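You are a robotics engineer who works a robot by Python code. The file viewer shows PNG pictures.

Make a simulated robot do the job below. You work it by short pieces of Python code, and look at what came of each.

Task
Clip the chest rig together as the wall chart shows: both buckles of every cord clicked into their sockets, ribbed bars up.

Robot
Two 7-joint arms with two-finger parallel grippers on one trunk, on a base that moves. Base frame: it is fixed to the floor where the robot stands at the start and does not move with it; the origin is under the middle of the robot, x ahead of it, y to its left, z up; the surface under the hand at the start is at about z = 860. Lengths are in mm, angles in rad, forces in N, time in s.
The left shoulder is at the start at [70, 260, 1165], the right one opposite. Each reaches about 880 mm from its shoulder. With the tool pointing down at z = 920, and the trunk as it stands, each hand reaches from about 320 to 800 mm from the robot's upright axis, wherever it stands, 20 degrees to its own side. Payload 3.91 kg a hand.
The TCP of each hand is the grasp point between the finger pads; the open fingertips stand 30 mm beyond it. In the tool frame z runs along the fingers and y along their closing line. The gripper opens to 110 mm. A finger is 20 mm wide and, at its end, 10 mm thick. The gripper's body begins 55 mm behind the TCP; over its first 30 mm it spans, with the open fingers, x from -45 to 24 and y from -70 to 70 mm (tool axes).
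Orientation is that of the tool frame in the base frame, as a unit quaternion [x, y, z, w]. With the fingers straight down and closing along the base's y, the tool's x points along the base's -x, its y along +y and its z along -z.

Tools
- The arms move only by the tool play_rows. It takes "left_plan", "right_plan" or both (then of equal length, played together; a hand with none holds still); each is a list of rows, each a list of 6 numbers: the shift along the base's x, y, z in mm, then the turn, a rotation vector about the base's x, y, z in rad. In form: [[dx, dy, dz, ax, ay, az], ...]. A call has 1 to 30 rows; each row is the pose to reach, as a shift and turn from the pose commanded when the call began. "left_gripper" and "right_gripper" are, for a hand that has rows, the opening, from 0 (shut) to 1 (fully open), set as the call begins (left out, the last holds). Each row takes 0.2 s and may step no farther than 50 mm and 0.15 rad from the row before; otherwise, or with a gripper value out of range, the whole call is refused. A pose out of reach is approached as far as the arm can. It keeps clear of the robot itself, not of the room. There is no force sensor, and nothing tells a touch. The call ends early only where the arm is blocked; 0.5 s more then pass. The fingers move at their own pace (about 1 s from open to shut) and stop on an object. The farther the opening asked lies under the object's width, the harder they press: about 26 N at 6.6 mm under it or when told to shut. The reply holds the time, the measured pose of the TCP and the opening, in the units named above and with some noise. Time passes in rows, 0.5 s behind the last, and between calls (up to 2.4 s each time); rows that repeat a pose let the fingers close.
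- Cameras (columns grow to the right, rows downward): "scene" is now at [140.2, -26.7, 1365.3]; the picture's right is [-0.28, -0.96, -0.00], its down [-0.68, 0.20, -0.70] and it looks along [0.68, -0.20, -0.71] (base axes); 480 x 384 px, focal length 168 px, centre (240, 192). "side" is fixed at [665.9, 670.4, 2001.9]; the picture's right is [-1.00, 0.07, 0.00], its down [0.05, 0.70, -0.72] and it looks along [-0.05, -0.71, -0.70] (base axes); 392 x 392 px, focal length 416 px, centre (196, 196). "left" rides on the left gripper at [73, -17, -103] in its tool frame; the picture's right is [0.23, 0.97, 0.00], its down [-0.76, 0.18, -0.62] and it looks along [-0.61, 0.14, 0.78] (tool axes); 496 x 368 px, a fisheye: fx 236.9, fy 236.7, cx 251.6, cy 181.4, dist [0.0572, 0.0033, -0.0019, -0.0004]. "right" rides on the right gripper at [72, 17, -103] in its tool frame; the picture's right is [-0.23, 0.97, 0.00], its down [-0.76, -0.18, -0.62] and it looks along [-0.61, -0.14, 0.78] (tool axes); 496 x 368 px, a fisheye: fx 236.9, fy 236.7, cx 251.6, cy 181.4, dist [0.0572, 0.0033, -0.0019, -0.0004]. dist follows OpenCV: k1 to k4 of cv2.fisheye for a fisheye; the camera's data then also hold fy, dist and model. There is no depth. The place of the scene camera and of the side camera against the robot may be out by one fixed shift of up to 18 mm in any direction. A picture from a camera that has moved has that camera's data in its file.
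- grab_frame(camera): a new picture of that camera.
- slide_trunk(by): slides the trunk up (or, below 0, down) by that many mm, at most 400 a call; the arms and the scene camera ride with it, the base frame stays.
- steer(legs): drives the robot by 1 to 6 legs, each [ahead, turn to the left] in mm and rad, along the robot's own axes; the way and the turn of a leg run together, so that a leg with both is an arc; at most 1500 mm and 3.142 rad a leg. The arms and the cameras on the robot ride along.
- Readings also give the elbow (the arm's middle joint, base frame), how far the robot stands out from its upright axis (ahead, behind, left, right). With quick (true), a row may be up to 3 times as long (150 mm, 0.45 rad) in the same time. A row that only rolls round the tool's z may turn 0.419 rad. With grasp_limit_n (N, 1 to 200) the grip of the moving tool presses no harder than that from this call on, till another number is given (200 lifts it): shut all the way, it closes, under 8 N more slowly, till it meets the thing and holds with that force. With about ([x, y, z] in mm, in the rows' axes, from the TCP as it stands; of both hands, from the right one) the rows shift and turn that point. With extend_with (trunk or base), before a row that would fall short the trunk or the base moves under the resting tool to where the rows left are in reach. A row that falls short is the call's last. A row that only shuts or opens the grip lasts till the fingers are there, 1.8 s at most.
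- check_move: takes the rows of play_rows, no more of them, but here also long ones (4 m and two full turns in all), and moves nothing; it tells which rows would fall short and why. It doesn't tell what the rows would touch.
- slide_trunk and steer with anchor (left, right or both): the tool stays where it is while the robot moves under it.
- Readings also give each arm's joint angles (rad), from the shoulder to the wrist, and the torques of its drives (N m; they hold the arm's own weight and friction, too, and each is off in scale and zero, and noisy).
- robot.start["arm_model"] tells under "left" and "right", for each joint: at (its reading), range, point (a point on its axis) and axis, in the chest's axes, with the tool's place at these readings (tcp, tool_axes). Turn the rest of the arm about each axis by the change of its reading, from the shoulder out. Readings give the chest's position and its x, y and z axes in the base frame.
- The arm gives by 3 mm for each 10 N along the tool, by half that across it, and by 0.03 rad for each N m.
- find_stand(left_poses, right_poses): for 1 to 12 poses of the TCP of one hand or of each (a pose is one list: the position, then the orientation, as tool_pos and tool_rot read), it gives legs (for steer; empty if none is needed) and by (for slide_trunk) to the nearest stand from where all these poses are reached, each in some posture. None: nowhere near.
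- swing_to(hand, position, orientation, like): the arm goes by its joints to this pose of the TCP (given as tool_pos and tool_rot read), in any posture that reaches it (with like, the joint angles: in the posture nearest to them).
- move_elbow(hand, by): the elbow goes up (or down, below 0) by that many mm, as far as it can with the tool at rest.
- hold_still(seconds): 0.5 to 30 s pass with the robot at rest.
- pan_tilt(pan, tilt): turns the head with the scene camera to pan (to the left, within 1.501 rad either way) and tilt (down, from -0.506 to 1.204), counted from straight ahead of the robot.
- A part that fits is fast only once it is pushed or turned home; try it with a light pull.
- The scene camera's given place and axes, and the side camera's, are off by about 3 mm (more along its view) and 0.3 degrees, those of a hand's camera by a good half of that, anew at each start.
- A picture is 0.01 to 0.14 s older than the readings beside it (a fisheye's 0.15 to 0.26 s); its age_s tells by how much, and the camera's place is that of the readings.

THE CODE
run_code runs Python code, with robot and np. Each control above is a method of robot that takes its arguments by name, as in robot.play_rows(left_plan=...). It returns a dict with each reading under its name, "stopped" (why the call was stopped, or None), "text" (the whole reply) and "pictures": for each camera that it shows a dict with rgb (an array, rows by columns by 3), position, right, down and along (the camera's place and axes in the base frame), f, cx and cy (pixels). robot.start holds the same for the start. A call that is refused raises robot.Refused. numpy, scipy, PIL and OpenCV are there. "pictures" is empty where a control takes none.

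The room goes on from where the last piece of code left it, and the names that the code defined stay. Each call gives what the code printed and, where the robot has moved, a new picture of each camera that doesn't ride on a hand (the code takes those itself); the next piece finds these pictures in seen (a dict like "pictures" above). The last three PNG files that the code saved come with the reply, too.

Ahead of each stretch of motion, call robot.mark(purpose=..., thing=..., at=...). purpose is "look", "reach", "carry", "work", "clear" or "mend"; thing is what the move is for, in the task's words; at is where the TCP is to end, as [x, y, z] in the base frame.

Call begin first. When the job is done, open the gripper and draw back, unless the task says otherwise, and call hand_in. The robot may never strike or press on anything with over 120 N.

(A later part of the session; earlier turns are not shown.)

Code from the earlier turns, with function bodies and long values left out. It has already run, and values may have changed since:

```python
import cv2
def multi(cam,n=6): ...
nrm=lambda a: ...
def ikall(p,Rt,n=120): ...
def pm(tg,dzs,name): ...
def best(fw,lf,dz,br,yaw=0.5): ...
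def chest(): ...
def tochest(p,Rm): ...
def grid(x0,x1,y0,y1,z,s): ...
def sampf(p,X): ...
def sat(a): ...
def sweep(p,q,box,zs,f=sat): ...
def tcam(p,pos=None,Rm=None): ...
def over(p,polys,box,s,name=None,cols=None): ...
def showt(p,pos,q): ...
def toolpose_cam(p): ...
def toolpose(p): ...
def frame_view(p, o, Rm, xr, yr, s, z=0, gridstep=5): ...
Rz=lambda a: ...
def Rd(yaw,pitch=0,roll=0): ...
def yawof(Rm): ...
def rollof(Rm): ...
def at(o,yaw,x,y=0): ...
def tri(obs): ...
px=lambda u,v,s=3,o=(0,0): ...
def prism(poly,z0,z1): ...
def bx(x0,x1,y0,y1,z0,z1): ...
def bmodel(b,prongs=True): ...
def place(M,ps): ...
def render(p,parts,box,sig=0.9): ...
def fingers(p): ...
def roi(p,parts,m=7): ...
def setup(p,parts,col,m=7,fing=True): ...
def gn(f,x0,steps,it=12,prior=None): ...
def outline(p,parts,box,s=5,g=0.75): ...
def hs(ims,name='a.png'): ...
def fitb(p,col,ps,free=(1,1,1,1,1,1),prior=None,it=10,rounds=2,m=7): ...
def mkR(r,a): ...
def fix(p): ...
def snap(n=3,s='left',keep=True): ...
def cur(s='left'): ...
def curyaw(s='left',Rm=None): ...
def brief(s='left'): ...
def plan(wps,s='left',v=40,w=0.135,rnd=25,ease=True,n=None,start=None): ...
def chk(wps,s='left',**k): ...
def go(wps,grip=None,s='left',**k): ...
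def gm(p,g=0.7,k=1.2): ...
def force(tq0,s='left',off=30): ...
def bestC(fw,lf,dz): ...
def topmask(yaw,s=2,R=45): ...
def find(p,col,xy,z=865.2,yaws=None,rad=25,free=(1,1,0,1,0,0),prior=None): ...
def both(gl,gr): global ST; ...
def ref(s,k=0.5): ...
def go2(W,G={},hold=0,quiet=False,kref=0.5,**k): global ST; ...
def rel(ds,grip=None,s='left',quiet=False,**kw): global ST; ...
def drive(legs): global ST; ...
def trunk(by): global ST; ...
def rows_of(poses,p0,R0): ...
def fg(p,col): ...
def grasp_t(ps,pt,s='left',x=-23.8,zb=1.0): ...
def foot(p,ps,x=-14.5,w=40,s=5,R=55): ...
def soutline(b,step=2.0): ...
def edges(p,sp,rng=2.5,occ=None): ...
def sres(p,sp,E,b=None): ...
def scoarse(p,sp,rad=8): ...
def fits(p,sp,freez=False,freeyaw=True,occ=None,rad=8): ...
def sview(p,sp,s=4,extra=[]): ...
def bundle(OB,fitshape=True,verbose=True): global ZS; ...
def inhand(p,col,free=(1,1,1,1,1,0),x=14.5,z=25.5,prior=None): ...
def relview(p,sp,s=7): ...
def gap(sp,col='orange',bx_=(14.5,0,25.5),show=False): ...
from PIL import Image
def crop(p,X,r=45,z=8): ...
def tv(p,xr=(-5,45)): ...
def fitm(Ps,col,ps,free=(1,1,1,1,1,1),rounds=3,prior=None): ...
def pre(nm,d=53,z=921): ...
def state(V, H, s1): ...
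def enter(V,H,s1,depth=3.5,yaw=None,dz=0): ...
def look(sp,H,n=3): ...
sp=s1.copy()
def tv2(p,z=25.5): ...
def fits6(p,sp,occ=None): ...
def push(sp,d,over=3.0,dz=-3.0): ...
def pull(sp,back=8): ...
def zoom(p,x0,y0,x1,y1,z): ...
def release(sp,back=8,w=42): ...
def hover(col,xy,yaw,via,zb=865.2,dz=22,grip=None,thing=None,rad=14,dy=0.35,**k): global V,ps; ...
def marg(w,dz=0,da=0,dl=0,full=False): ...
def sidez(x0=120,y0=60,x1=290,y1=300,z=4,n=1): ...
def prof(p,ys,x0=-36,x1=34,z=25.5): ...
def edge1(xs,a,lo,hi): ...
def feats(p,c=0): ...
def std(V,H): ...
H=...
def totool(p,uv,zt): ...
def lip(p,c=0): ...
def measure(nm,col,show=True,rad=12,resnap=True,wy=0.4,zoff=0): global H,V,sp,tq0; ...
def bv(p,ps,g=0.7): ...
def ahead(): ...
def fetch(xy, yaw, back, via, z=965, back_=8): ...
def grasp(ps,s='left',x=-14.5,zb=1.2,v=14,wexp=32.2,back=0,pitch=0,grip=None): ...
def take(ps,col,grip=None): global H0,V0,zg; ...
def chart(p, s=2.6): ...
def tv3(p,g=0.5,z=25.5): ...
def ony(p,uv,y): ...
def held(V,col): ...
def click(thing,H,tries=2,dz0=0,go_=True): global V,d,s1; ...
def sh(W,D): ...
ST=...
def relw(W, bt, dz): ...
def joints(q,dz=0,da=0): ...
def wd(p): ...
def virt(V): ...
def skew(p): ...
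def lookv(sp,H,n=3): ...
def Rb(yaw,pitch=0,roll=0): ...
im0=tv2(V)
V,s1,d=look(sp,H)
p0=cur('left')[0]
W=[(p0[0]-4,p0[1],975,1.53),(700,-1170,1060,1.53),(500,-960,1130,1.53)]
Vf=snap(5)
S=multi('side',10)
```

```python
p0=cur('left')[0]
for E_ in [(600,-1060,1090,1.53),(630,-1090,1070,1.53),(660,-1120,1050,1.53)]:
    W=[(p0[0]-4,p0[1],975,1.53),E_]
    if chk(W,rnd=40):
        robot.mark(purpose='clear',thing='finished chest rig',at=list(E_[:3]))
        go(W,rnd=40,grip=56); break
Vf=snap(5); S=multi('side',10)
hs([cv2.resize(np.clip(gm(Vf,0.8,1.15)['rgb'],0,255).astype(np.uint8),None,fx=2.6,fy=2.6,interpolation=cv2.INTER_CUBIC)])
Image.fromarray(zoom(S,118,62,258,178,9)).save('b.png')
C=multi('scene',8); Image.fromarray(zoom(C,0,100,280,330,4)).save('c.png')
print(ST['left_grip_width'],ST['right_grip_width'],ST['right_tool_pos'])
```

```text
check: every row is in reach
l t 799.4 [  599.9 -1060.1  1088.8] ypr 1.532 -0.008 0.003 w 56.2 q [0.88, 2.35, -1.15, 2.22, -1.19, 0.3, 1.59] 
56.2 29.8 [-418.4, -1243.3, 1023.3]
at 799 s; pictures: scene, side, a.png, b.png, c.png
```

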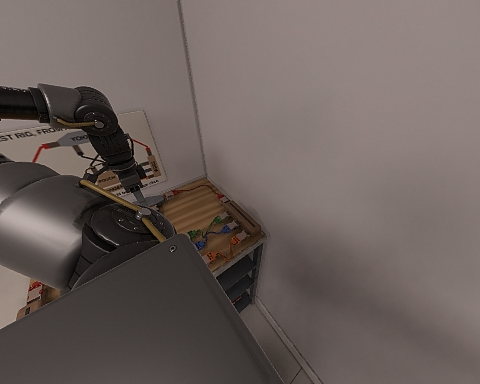

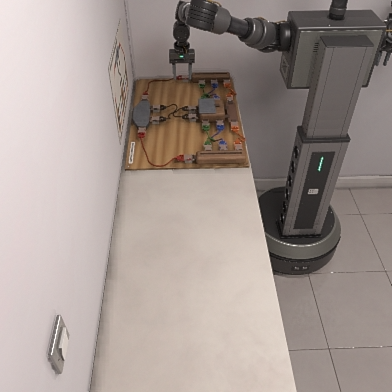

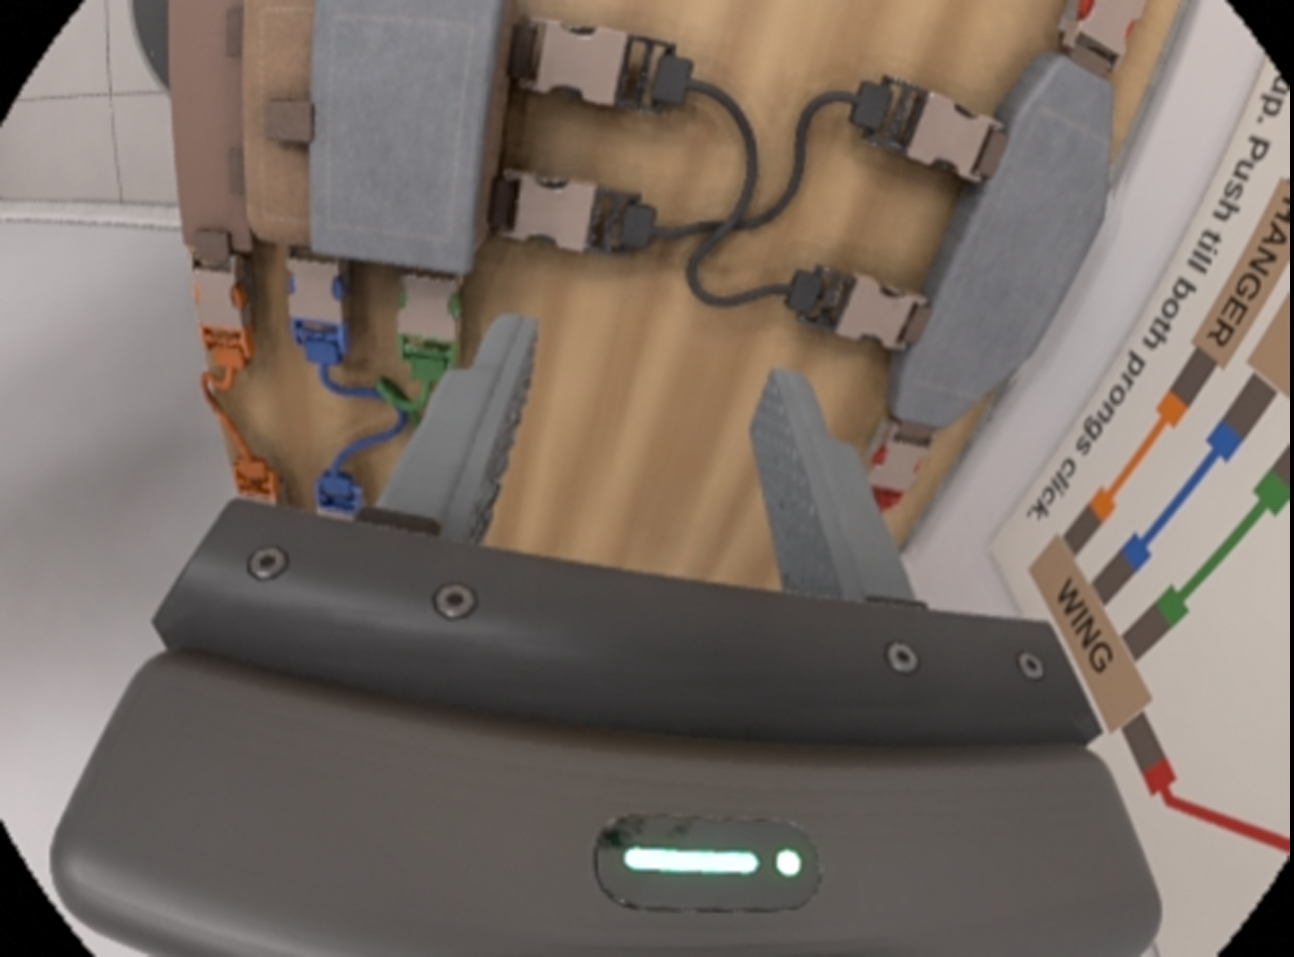

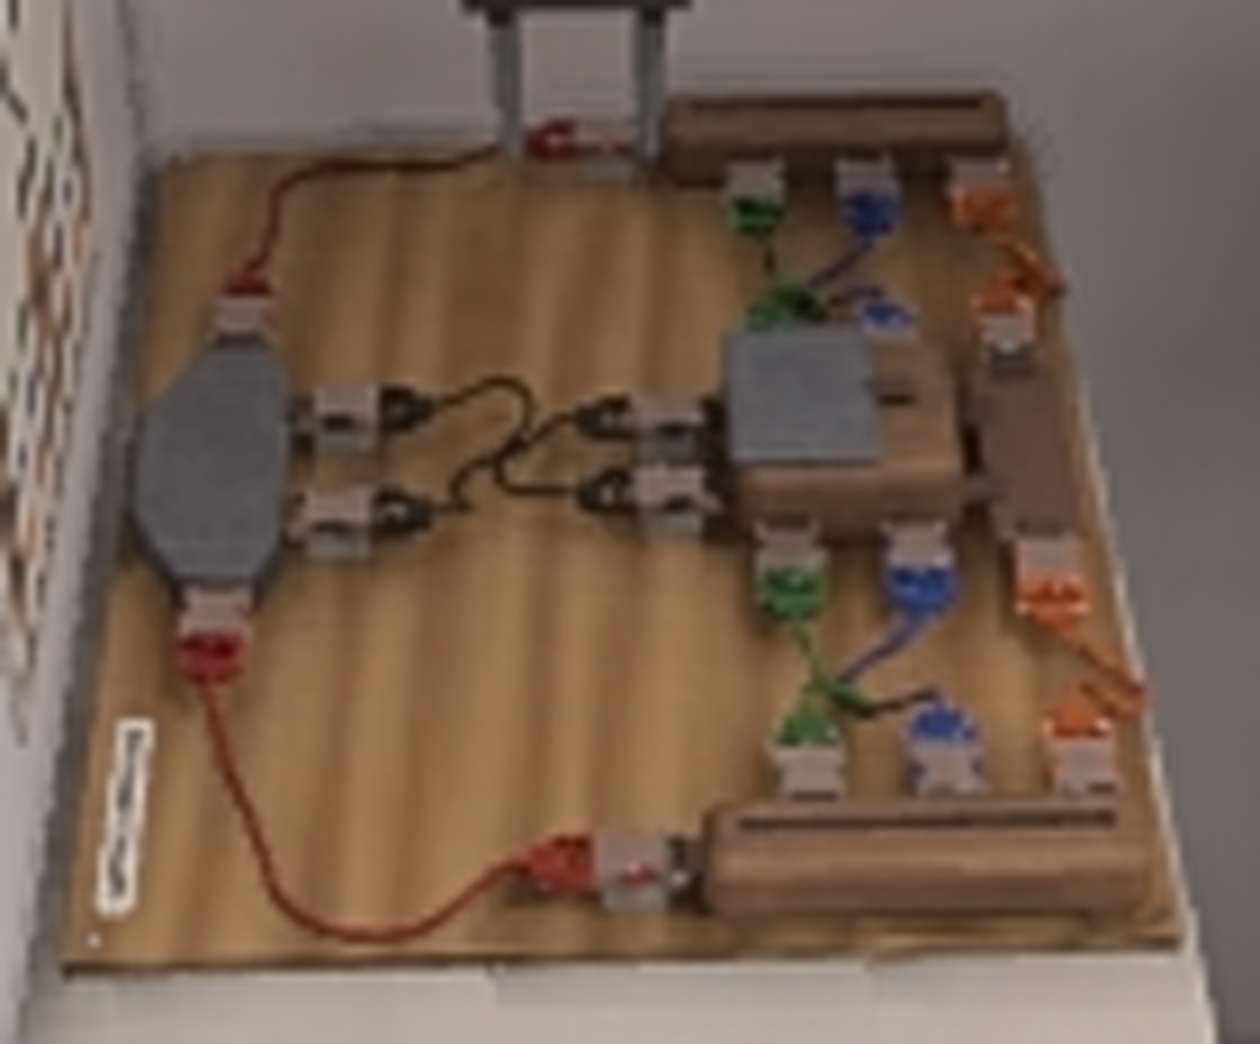

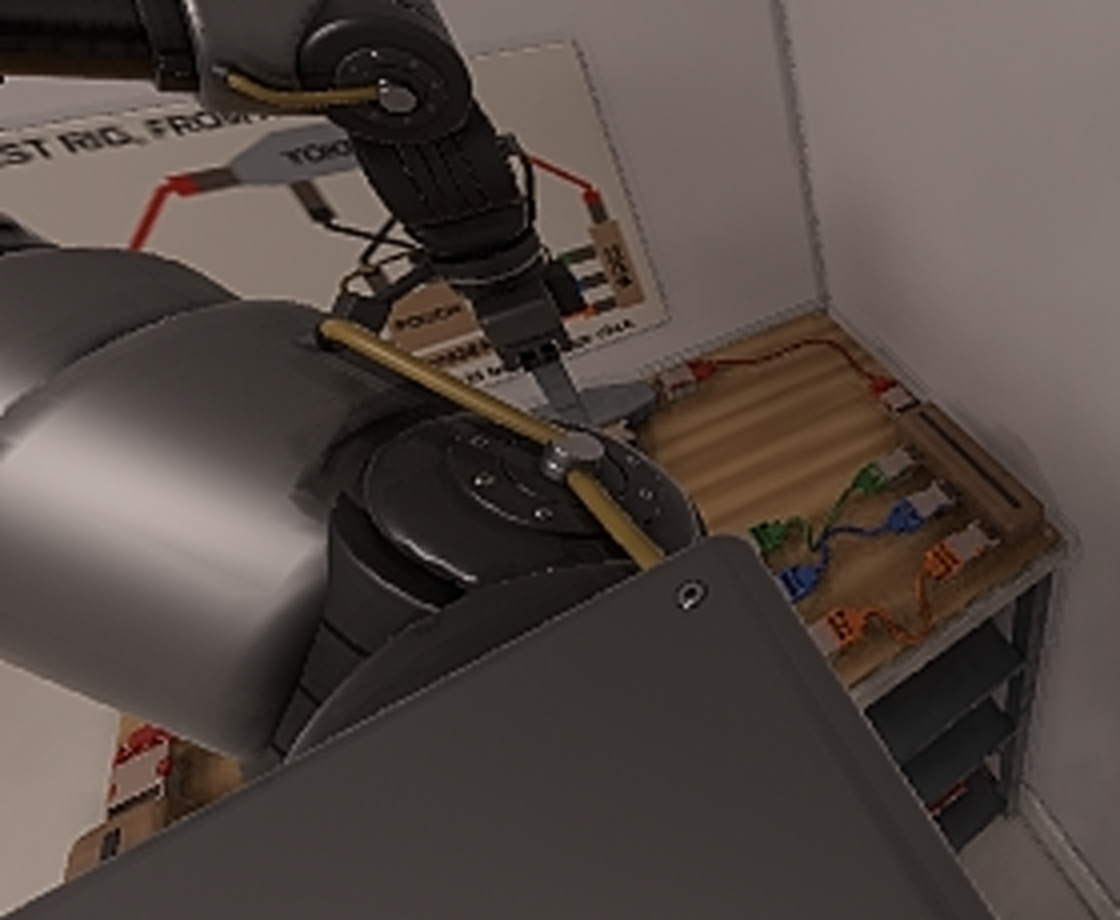

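Request:
hand_in()

```text
Handed in.
```

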